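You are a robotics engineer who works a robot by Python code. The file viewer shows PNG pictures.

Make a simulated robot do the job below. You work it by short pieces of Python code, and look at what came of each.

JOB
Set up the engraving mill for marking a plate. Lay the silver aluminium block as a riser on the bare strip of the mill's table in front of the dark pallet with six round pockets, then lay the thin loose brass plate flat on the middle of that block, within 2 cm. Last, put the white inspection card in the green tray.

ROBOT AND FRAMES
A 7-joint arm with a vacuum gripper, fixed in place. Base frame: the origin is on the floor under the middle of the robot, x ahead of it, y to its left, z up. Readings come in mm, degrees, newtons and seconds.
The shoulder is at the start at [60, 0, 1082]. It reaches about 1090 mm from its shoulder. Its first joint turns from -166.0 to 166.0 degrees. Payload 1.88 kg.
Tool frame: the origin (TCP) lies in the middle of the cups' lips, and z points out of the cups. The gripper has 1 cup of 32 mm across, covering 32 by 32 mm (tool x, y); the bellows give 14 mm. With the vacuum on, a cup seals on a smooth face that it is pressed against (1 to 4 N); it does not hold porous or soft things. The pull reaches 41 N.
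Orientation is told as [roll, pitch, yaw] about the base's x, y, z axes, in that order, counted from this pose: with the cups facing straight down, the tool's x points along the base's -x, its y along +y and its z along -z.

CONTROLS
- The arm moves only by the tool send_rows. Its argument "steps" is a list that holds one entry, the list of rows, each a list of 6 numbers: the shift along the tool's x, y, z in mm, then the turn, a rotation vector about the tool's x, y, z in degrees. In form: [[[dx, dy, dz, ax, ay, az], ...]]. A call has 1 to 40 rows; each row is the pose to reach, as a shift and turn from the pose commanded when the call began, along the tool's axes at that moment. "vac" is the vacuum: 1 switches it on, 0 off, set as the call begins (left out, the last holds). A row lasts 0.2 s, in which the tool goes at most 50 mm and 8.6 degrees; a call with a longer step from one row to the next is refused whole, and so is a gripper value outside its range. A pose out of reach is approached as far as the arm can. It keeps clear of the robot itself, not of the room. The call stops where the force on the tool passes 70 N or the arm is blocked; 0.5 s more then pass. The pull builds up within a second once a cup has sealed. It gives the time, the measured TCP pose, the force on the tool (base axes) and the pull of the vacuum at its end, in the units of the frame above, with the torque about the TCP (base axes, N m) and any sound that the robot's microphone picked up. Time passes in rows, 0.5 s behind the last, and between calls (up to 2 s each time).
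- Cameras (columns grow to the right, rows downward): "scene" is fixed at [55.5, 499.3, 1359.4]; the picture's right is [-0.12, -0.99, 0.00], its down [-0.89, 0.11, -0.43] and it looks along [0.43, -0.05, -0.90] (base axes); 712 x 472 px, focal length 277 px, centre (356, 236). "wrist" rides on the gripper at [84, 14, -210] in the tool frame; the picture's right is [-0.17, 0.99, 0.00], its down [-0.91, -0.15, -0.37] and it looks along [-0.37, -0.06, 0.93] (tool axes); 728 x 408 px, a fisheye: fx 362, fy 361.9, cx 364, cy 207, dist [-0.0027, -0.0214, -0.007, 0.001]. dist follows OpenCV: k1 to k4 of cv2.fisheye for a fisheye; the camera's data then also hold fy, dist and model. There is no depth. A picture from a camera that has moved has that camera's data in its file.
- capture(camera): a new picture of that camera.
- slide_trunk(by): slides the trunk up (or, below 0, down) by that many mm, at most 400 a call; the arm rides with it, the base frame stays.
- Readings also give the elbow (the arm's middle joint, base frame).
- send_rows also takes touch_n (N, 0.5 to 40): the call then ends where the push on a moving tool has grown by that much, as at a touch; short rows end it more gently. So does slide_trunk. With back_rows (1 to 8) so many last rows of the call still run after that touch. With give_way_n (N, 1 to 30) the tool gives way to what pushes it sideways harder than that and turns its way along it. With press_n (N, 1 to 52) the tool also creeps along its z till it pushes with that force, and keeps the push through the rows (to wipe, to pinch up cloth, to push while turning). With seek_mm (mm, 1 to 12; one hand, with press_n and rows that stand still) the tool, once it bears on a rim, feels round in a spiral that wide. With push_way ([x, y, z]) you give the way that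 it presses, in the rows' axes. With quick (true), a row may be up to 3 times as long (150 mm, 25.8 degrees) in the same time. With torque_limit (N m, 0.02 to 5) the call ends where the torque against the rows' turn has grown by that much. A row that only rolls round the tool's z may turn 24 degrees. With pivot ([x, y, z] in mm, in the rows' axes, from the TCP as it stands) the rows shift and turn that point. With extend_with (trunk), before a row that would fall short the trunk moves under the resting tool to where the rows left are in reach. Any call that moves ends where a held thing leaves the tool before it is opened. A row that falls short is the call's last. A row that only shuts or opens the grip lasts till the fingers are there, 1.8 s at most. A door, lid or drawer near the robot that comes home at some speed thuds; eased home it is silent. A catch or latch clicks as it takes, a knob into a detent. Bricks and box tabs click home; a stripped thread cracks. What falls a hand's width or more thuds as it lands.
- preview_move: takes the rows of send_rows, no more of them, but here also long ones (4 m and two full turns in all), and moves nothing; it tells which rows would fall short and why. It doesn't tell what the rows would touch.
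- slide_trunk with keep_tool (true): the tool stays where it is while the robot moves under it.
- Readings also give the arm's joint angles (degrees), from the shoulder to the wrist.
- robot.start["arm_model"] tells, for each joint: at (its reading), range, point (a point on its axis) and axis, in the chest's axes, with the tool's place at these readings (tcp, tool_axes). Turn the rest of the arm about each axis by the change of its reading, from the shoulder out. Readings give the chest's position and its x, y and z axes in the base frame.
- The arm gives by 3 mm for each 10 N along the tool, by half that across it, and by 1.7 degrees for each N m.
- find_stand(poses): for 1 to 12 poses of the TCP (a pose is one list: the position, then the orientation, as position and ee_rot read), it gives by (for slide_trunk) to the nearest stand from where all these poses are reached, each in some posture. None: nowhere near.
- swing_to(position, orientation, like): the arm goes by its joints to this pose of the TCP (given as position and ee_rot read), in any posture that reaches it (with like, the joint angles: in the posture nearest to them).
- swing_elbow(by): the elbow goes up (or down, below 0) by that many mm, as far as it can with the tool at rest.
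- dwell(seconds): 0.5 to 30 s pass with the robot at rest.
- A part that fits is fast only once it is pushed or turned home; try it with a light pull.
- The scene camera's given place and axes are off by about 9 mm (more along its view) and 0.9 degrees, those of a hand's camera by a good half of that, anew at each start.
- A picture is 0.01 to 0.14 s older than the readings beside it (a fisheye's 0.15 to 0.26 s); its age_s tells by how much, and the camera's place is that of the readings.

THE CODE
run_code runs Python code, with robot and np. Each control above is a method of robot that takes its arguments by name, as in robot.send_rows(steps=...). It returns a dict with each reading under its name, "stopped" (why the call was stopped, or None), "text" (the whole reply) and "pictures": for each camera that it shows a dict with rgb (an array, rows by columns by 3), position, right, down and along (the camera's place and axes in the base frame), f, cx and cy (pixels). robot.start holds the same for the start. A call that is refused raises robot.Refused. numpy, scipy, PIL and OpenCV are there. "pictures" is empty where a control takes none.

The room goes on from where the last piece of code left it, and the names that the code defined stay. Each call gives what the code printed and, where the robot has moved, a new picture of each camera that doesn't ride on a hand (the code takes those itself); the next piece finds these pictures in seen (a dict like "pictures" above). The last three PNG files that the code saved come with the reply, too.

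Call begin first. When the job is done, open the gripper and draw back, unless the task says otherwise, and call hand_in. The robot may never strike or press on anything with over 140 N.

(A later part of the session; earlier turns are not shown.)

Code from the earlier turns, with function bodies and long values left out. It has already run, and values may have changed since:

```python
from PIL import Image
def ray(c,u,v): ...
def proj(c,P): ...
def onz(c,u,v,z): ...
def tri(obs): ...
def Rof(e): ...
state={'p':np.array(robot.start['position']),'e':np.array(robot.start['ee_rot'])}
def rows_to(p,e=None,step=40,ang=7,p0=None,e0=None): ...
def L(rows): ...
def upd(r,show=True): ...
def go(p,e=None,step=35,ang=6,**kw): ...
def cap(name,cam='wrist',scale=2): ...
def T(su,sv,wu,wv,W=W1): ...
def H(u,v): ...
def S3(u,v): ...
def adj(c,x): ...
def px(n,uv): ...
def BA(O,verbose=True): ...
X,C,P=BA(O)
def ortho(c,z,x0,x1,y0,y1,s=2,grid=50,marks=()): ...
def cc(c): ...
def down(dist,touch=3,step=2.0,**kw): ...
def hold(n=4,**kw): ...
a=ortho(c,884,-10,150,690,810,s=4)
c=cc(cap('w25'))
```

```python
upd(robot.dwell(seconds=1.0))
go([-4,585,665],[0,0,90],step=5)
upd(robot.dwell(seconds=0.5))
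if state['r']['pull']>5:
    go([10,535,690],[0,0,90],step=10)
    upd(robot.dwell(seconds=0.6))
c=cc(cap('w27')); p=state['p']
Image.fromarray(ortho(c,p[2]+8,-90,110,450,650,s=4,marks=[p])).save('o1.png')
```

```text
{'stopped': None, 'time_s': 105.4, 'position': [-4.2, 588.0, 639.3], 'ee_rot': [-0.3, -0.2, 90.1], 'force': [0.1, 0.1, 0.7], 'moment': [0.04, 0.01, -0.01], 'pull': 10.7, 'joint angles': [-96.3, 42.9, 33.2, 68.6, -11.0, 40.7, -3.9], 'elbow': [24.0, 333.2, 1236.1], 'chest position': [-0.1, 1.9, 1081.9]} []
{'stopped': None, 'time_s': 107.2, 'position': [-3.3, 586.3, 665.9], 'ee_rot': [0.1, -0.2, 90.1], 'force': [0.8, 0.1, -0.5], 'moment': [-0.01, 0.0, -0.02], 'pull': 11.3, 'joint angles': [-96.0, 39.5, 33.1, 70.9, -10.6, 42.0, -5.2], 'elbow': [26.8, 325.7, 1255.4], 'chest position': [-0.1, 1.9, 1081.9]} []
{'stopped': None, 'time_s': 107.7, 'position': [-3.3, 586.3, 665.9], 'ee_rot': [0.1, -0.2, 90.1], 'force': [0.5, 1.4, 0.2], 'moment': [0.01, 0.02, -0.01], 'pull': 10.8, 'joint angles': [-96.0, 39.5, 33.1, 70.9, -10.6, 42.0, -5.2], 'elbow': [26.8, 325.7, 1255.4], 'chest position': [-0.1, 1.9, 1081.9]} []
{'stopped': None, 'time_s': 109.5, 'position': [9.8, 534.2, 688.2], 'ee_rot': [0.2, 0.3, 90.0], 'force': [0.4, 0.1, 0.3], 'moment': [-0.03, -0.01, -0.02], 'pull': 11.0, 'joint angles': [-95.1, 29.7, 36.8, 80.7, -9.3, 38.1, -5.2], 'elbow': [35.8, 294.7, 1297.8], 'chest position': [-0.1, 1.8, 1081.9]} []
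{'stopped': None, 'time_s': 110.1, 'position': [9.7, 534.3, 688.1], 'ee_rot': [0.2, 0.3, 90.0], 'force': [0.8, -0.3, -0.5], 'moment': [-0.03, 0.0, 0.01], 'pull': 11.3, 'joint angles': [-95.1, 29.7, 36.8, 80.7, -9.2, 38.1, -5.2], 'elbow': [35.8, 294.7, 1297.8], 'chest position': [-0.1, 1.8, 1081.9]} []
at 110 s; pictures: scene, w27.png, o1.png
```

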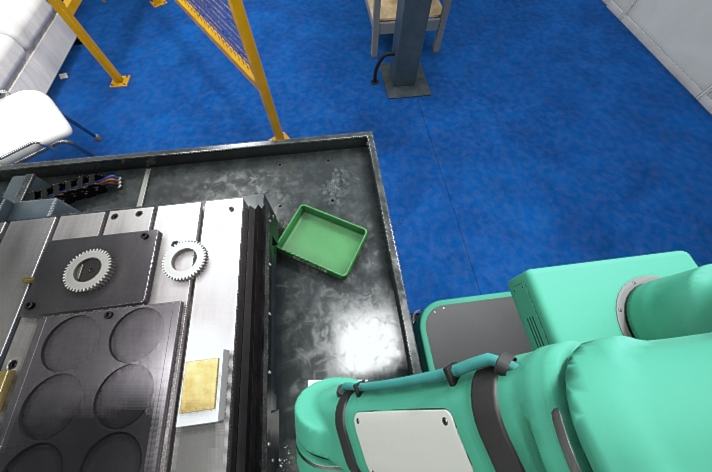

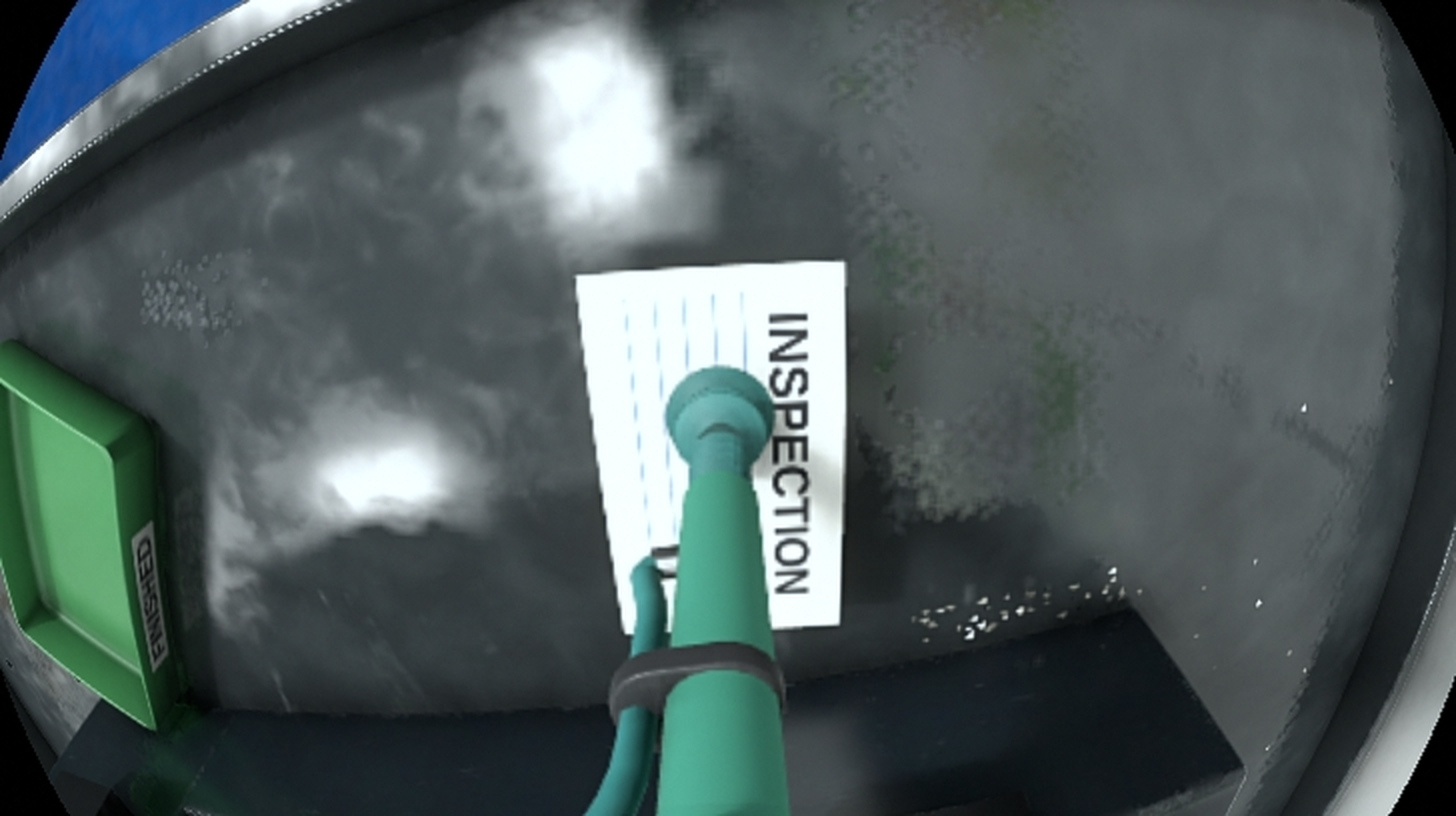

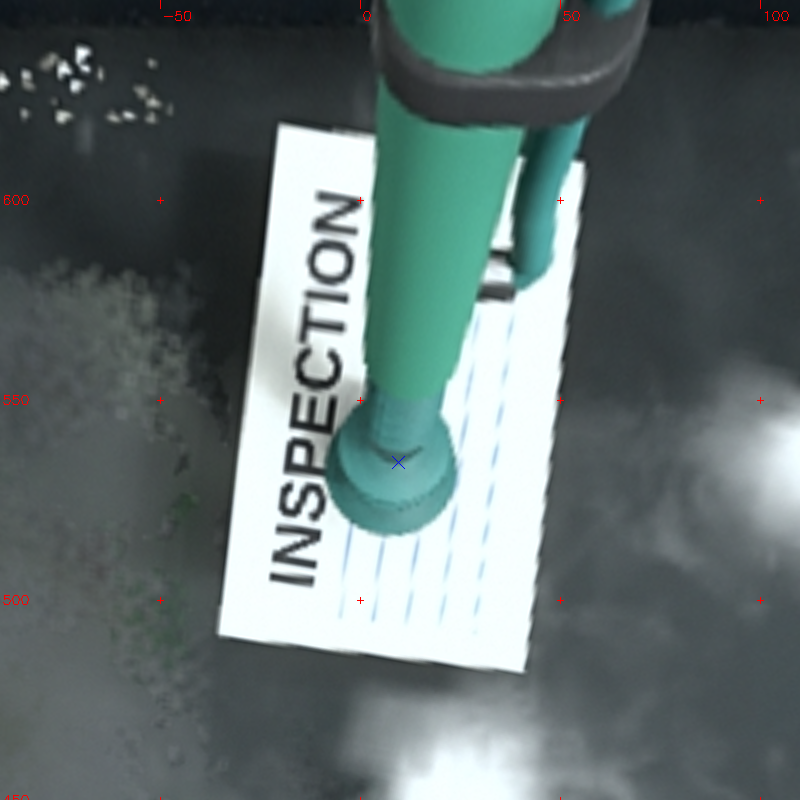

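```python
go([60,525,735],[0,0,90],step=18)
go([384.3,541.7,730],[0,0,64.3],step=22,ang=3)
upd(robot.dwell(seconds=0.7)); c=cc(cap('w28')); p=state['p']
Image.fromarray(np.hstack([ortho(c,688,260,530,410,700,s=2.5),ortho(c,p[2]+7,260,530,410,700,s=2.5,marks=[p])])).save('o1.png')
print(robot.preview_move(steps=L(rows_to([384.3,541.7,640],[0,0,64.3])))['text'])
```

```text
{'stopped': None, 'time_s': 111.5, 'position': [61.0, 524.3, 735.8], 'ee_rot': [-0.1, 0.1, 90.1], 'force': [0.6, -0.5, 1.0], 'moment': [0.01, -0.01, 0.0], 'pull': 11.3, 'joint angles': [-89.9, 23.5, 35.7, 85.2, -10.8, 41.3, -10.7], 'elbow': [58.5, 270.7, 1331.1], 'chest position': [-0.0, 1.8, 1081.9]} []
{'stopped': None, 'time_s': 114.9, 'position': [383.7, 541.2, 729.8], 'ee_rot': [0.0, -0.3, 64.1], 'force': [0.5, 0.7, 0.1], 'moment': [0.0, 0.03, -0.03], 'pull': 11.3, 'joint angles': [-59.1, 40.0, 27.0, 66.9, -14.0, 53.2, -19.2], 'elbow': [228.0, 281.6, 1273.6], 'chest position': [-0.2, 0.4, 1081.4]} []
{'stopped': None, 'time_s': 115.6, 'position': [383.7, 541.0, 729.3], 'ee_rot': [-0.1, -0.3, 64.2], 'force': [0.6, 0.7, 0.2], 'moment': [-0.02, 0.0, 0.02], 'pull': 11.0, 'joint angles': [-59.1, 40.0, 27.1, 66.9, -14.0, 53.2, -19.2], 'elbow': [228.0, 281.6, 1273.6], 'chest position': [-0.2, 0.4, 1081.4]} []
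every row is in reach
at 116 s; pictures: scene, w28.png, o1.png
```

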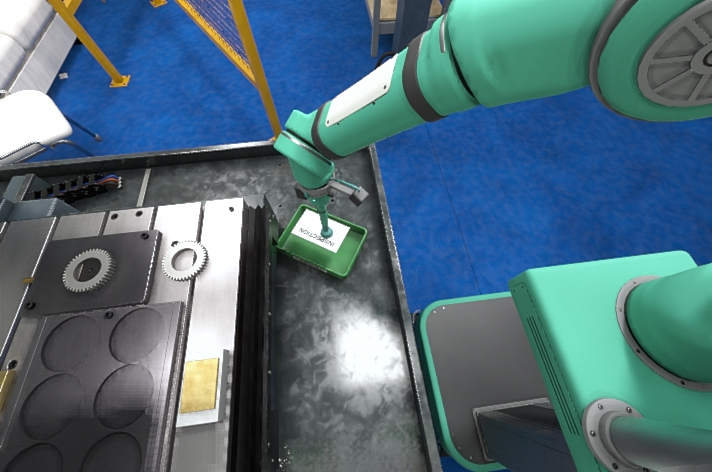

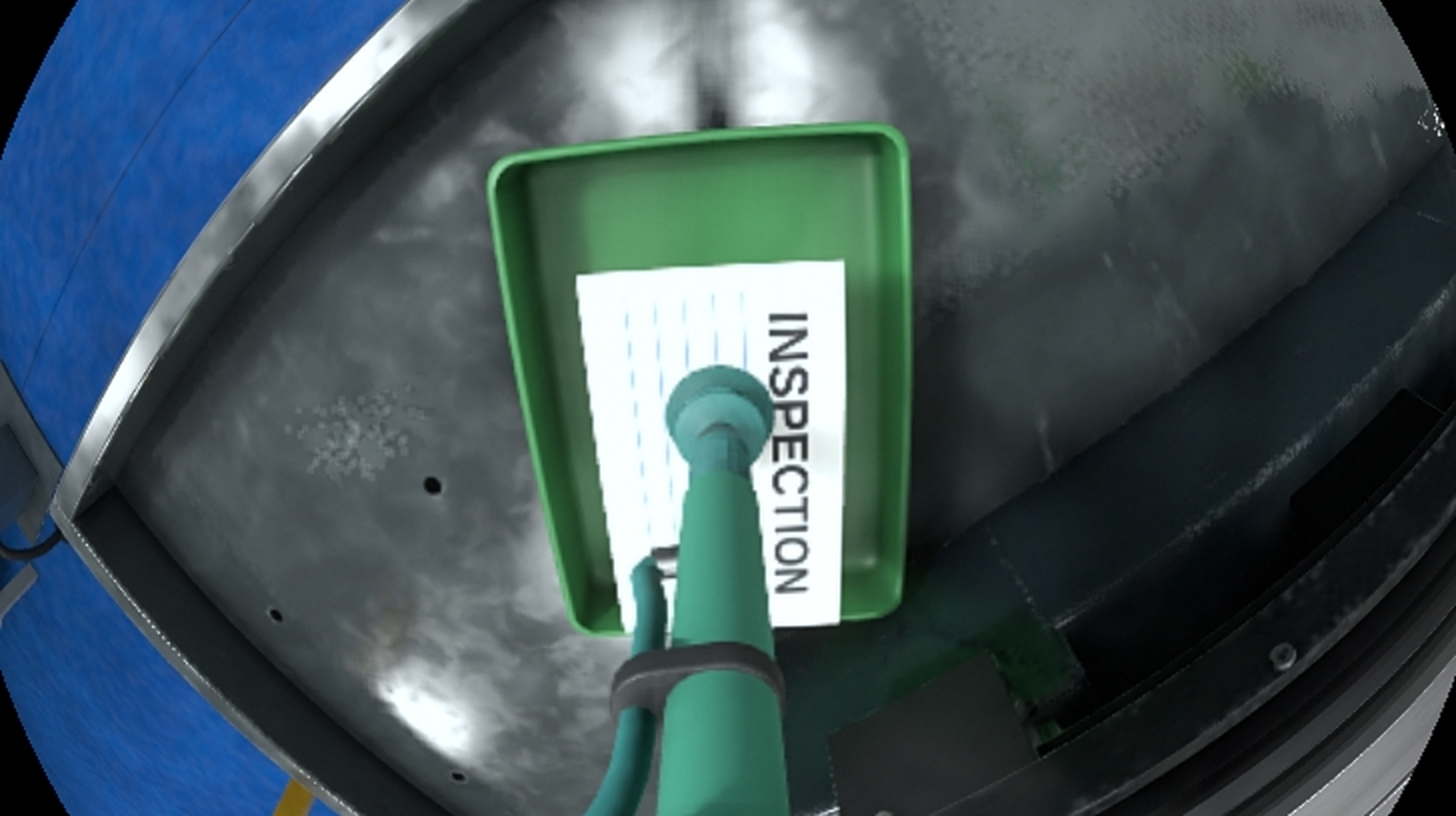

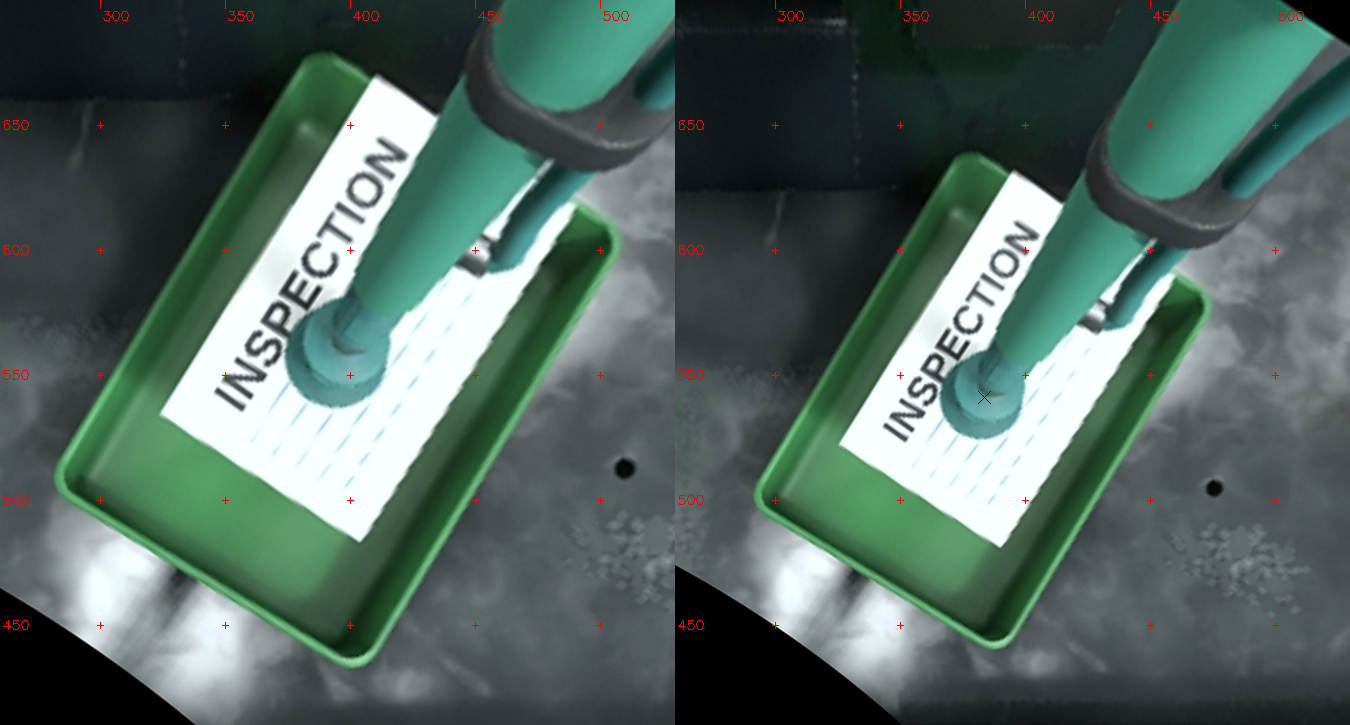

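```python
go([385.5,541.5,668],[0,0,64.3],step=10)
r=down(29,touch=3,step=1.2)
upd(robot.dwell(seconds=1.0)); c=cc(cap('w29'))
```

```text
{'stopped': None, 'time_s': 117.5, 'position': [385.7, 541.5, 670.1], 'ee_rot': [0.3, -0.1, 64.1], 'force': [-0.1, 0.0, -0.8], 'moment': [0.01, 0.01, -0.05], 'pull': 10.7, 'joint angles': [-58.7, 46.2, 28.2, 63.4, -12.1, 48.9, -18.8], 'elbow': [235.8, 292.8, 1232.4], 'chest position': [-0.2, 0.4, 1081.4]} []
{'stopped': "stopped in row 23: the force on the tool changed by as much as was asked; the commanded pose now lies on the row's line, as far along as the tool got", 'time_s': 122.7, 'position': [385.2, 541.8, 645.4], 'ee_rot': [0.3, -0.1, 64.1], 'force': [0.0, 0.1, 1.6], 'moment': [-0.02, -0.04, 0.01], 'pull': 10.9, 'joint angles': [-58.8, 48.9, 28.6, 61.9, -11.7, 47.2, -18.2], 'elbow': [240.9, 300.9, 1217.5], 'chest position': [-0.2, 0.4, 1081.4]} []
{'stopped': None, 'time_s': 123.7, 'position': [385.2, 541.5, 645.4], 'ee_rot': [0.3, -0.1, 64.1], 'force': [-0.2, 0.5, 0.9], 'moment': [-0.04, -0.02, -0.01], 'pull': 11.1, 'joint angles': [-58.8, 48.8, 28.6, 61.9, -11.6, 47.2, -18.3], 'elbow': [245.1, 301.2, 1216.4], 'chest position': [-0.2, 0.4, 1081.4]} []
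at 124 s; pictures: scene, w29.png
```

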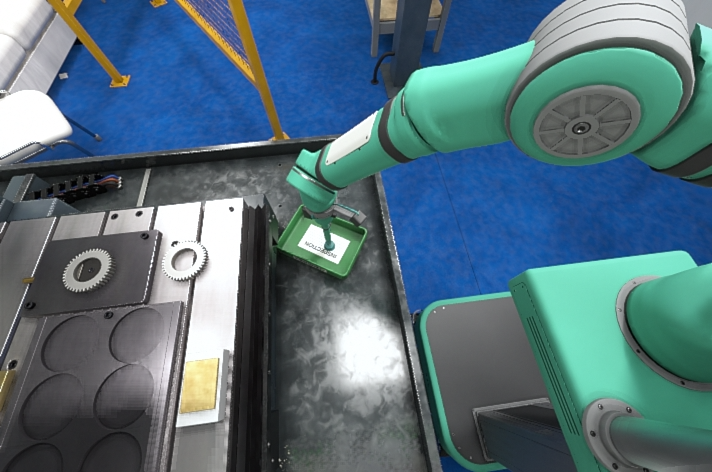

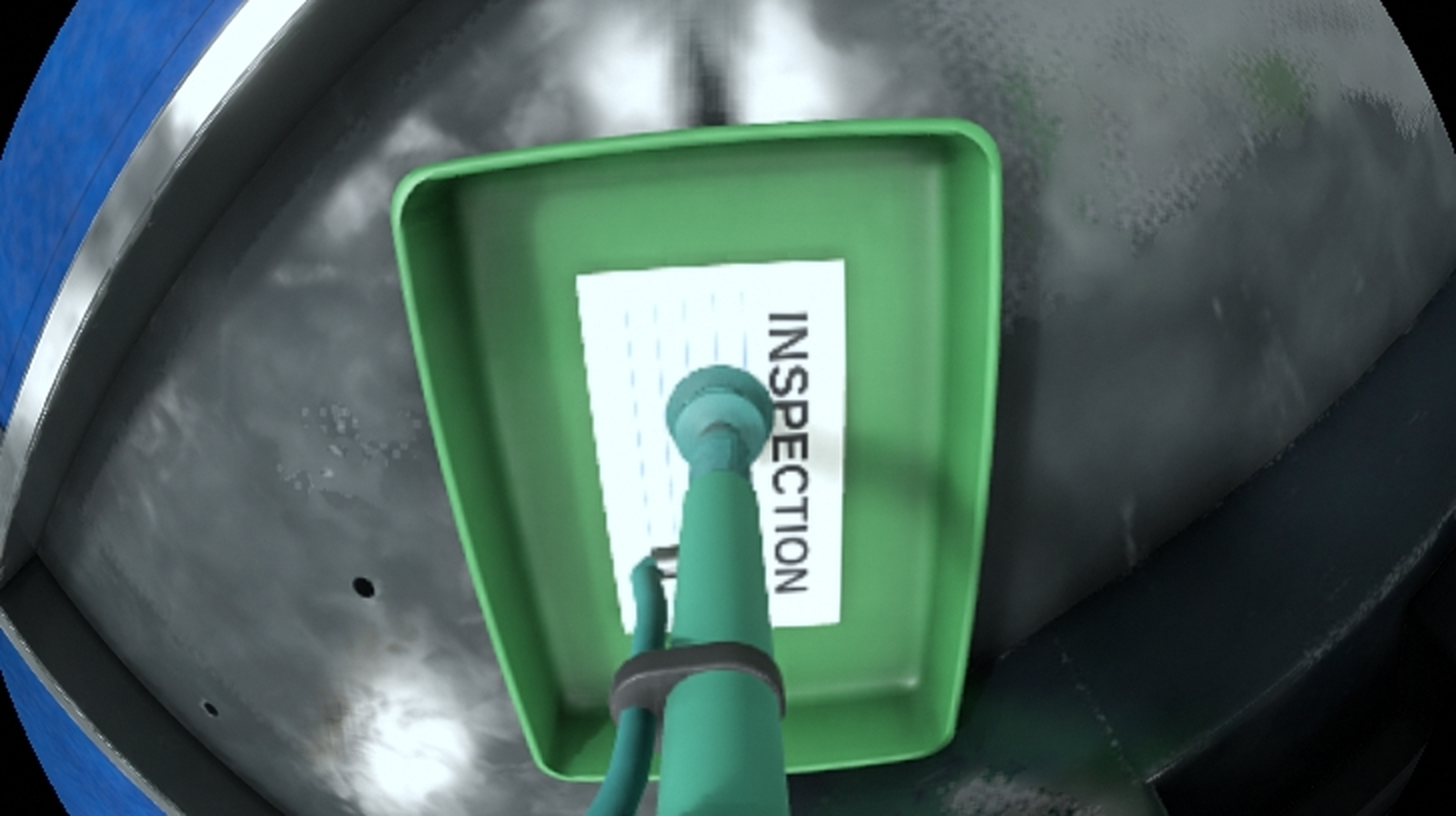

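```python
hold(7,vac=0)
go([385,541.5,690],[0,0,64.3],step=6)
go([370,510,830],[0,0,64.3],step=25)
go([270,560,930],[0,0,90],step=28)
upd(robot.dwell(seconds=0.7)); cap('w30')
go([400,300,960],[0,0,40],step=30)
upd(robot.dwell(seconds=2.0))
sf=adj(cap('s2','scene',2),X[:6])
Image.fromarray(np.vstack([ortho(sf,883,-40,460,690,900,s=2.5),ortho(sf,652,40,540,410,700,s=2.5)])).save('o1.png')
```

```text
{'stopped': None, 'time_s': 125.5, 'position': [384.9, 540.4, 645.3], 'ee_rot': [0.3, 0.0, 64.1], 'force': [0.4, -0.9, 0.1], 'moment': [0.02, -0.06, -0.01], 'pull': 0.0, 'joint angles': [-58.7, 48.8, 28.7, 62.0, -11.7, 47.2, -18.3], 'elbow': [245.1, 301.2, 1216.4], 'chest position': [-0.0, 0.7, 1081.4]} []
{'stopped': None, 'time_s': 127.5, 'position': [386.7, 543.1, 689.7], 'ee_rot': [0.0, -0.2, 64.5], 'force': [0.2, -0.6, 0.0], 'moment': [0.0, -0.02, -0.03], 'pull': 0.0, 'joint angles': [-58.9, 44.2, 27.8, 64.5, -13.1, 50.4, -19.0], 'elbow': [234.5, 290.5, 1247.4], 'chest position': [0.1, 0.7, 1081.4]} []
{'stopped': None, 'time_s': 129.1, 'position': [368.3, 510.5, 831.4], 'ee_rot': [-0.1, 0.1, 64.4], 'force': [-0.4, -0.3, -0.3], 'moment': [0.0, 0.01, 0.0], 'pull': 0.1, 'joint angles': [-58.9, 26.8, 26.0, 75.8, -16.2, 59.9, -21.6], 'elbow': [199.5, 230.2, 1348.9], 'chest position': [-0.1, 0.6, 1081.4]} []
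{'stopped': None, 'time_s': 130.6, 'position': [270.4, 560.2, 931.1], 'ee_rot': [-0.1, 0.1, 89.8], 'force': [0.2, -0.1, -0.1], 'moment': [0.01, -0.01, 0.03], 'pull': 0.1, 'joint angles': [-69.5, 22.7, 20.0, 75.4, -20.3, 72.7, -40.5], 'elbow': [144.1, 225.5, 1384.7], 'chest position': [-0.6, 0.6, 1081.4]} []
{'stopped': None, 'time_s': 131.3, 'position': [270.8, 560.2, 930.7], 'ee_rot': [0.0, 0.1, 89.7], 'force': [-0.1, 0.1, -0.2], 'moment': [-0.01, -0.01, 0.02], 'pull': 0.1, 'joint angles': [-69.3, 22.8, 20.0, 75.4, -20.1, 72.7, -40.6], 'elbow': [146.5, 225.9, 1384.9], 'chest position': [-0.3, 0.6, 1081.4]} []
{'stopped': None, 'time_s': 133.8, 'position': [402.1, 301.2, 959.7], 'ee_rot': [0.0, 0.1, 40.4], 'force': [0.0, -0.3, 0.9], 'moment': [-0.03, -0.03, 0.0], 'pull': 0.0, 'joint angles': [-41.2, -1.5, 26.2, 98.7, -18.0, 66.4, -17.4], 'elbow': [148.9, 75.2, 1443.6], 'chest position': [-0.2, 0.1, 1081.4]} []
{'stopped': None, 'time_s': 135.8, 'position': [402.4, 301.3, 959.8], 'ee_rot': [0.2, 0.1, 40.2], 'force': [0.3, -0.3, 0.2], 'moment': [0.0, -0.02, 0.0], 'pull': 0.1, 'joint angles': [-41.1, -1.4, 26.2, 98.7, -17.9, 66.4, -17.4], 'elbow': [148.9, 75.2, 1443.6], 'chest position': [-0.1, 0.0, 1081.4]} []
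at 136 s; pictures: scene, w30.png, s2.png, o1.png
```

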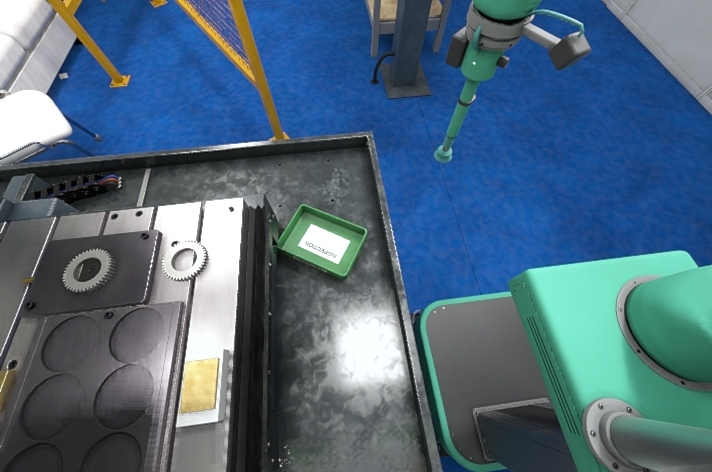

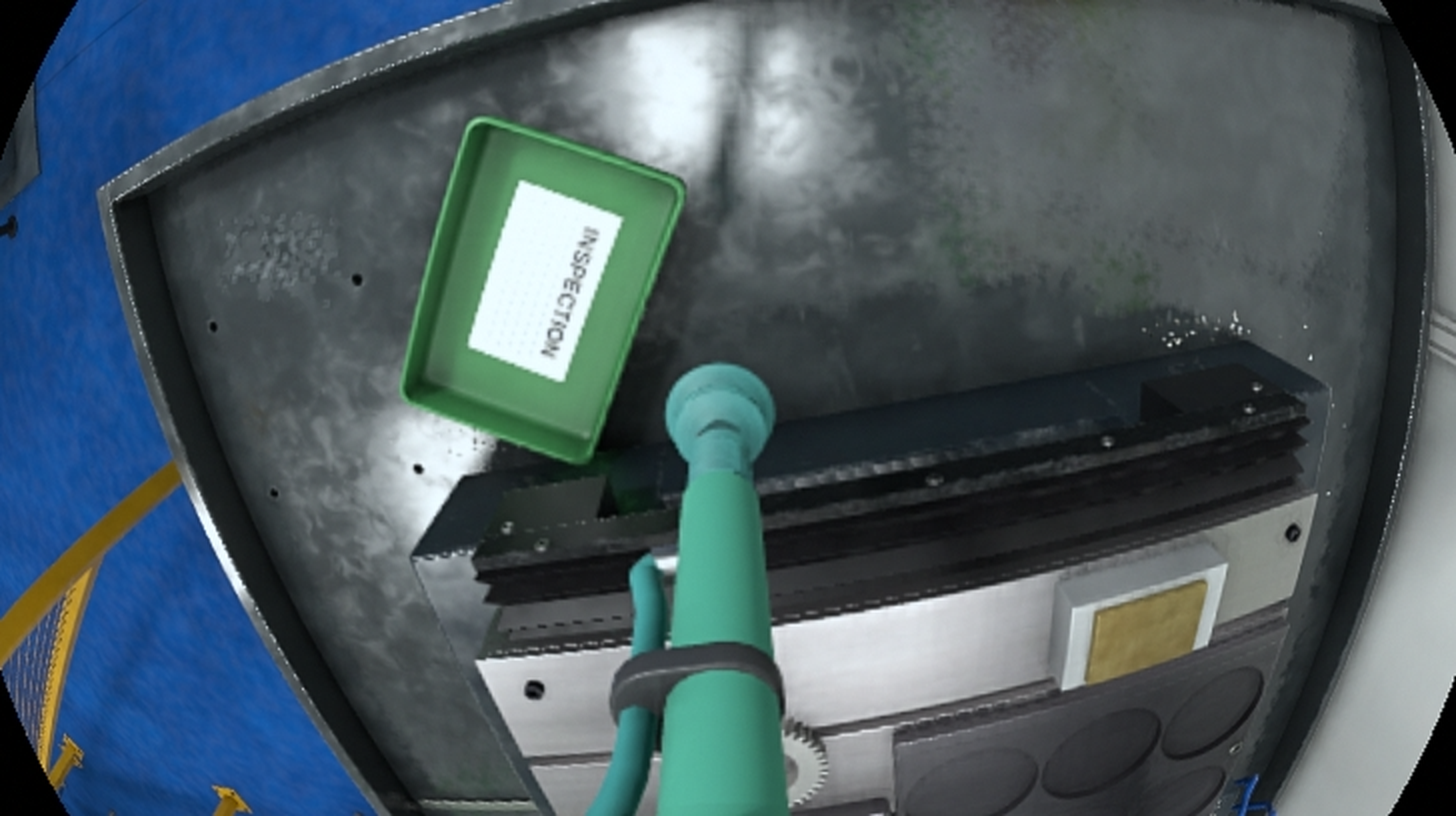

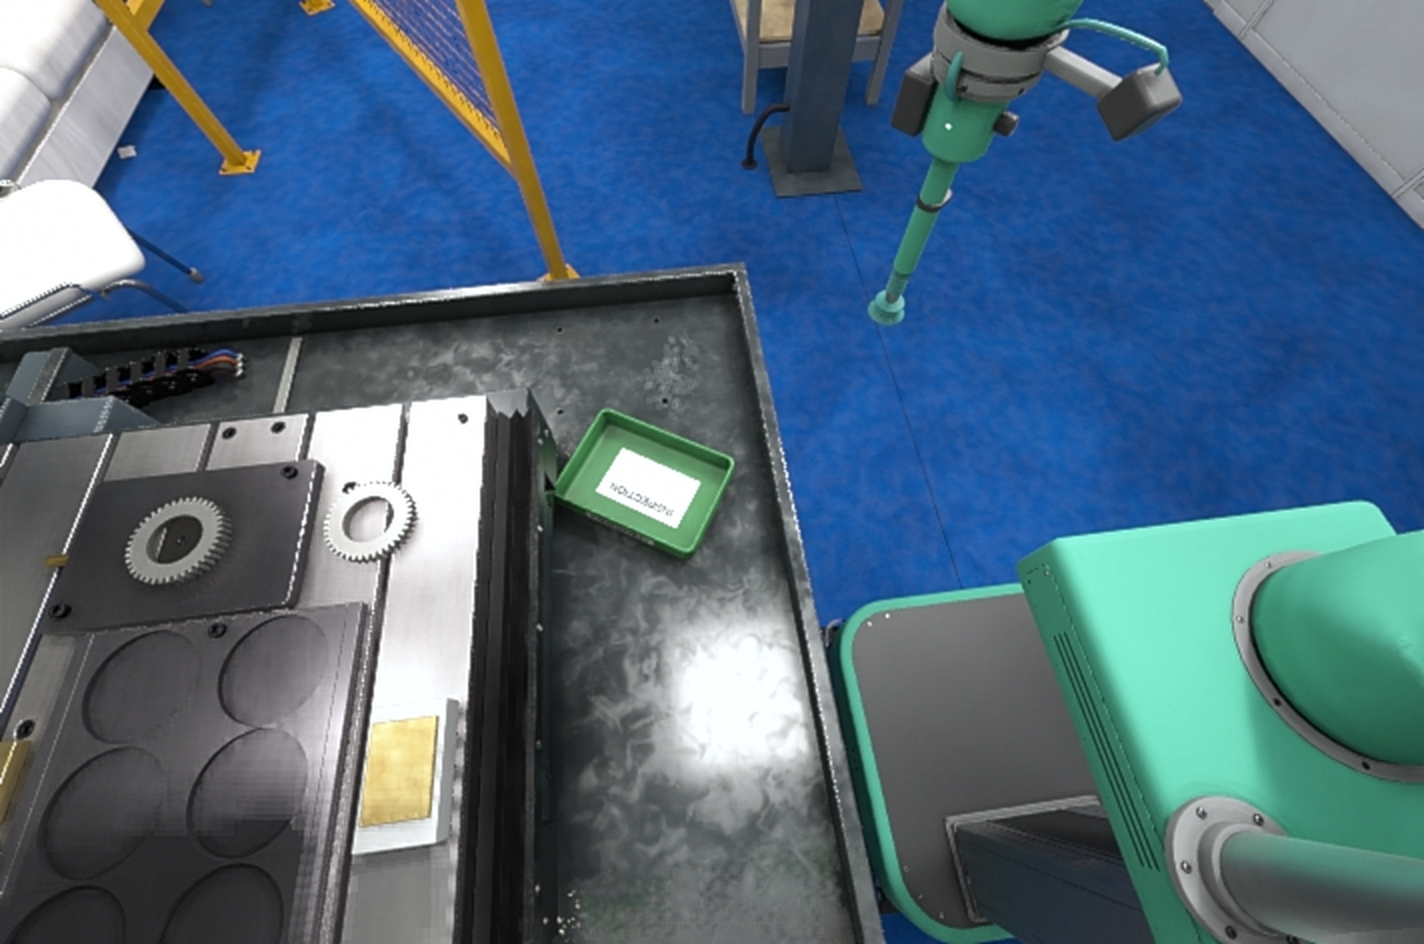

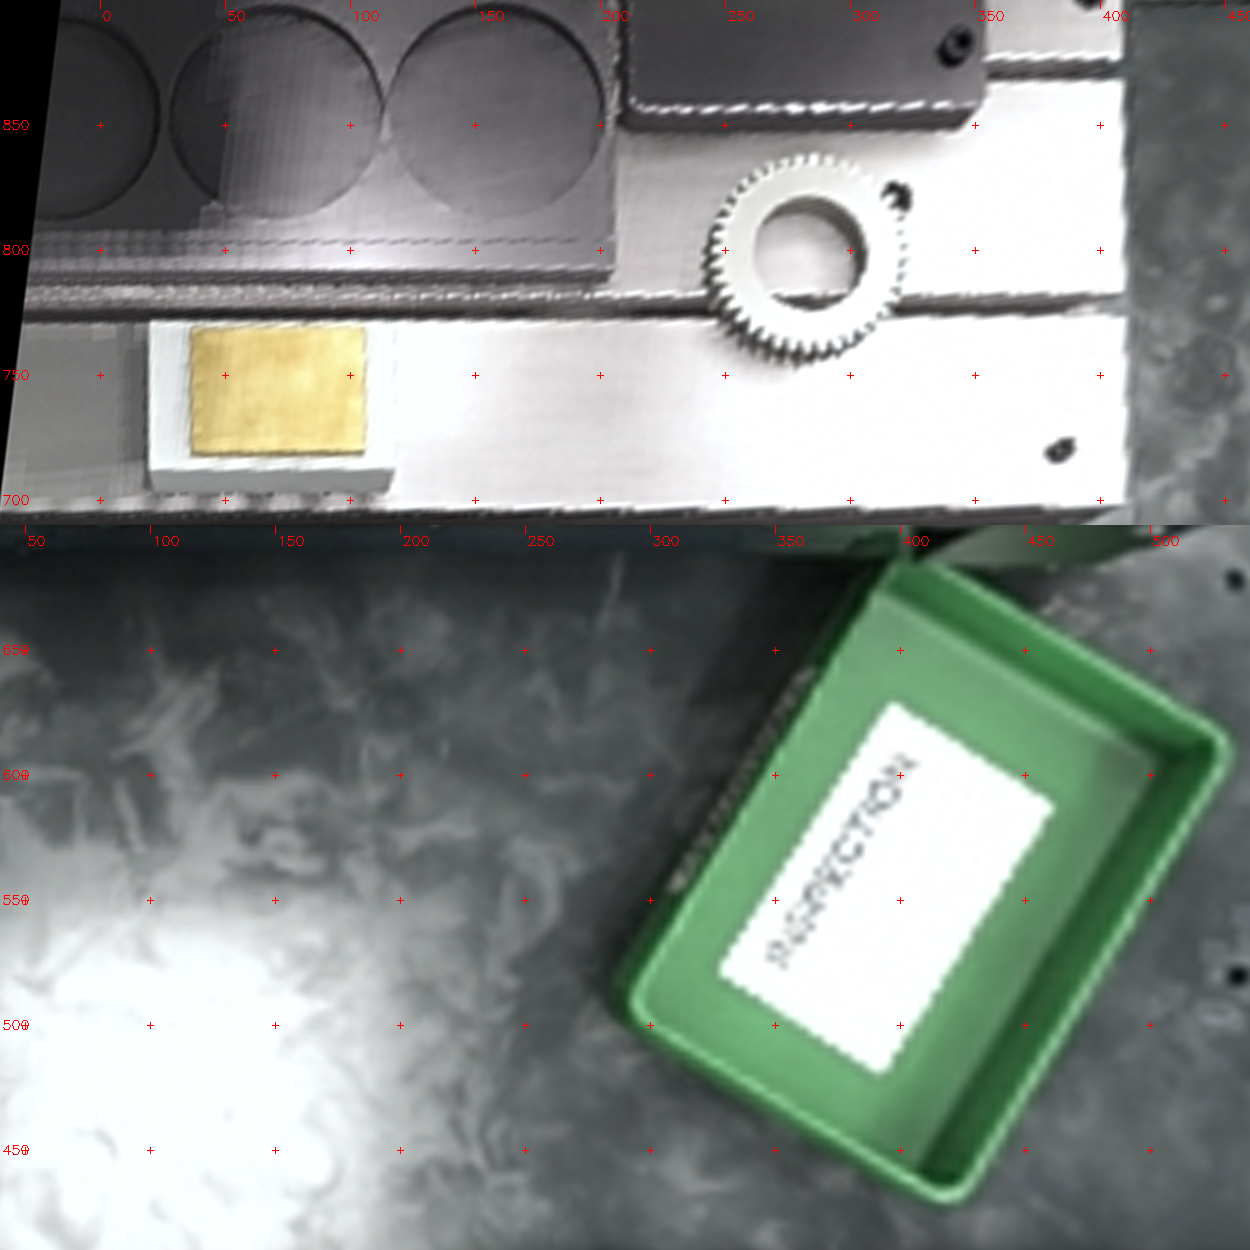

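Request:
hand_in()

```text
Handed in.
```

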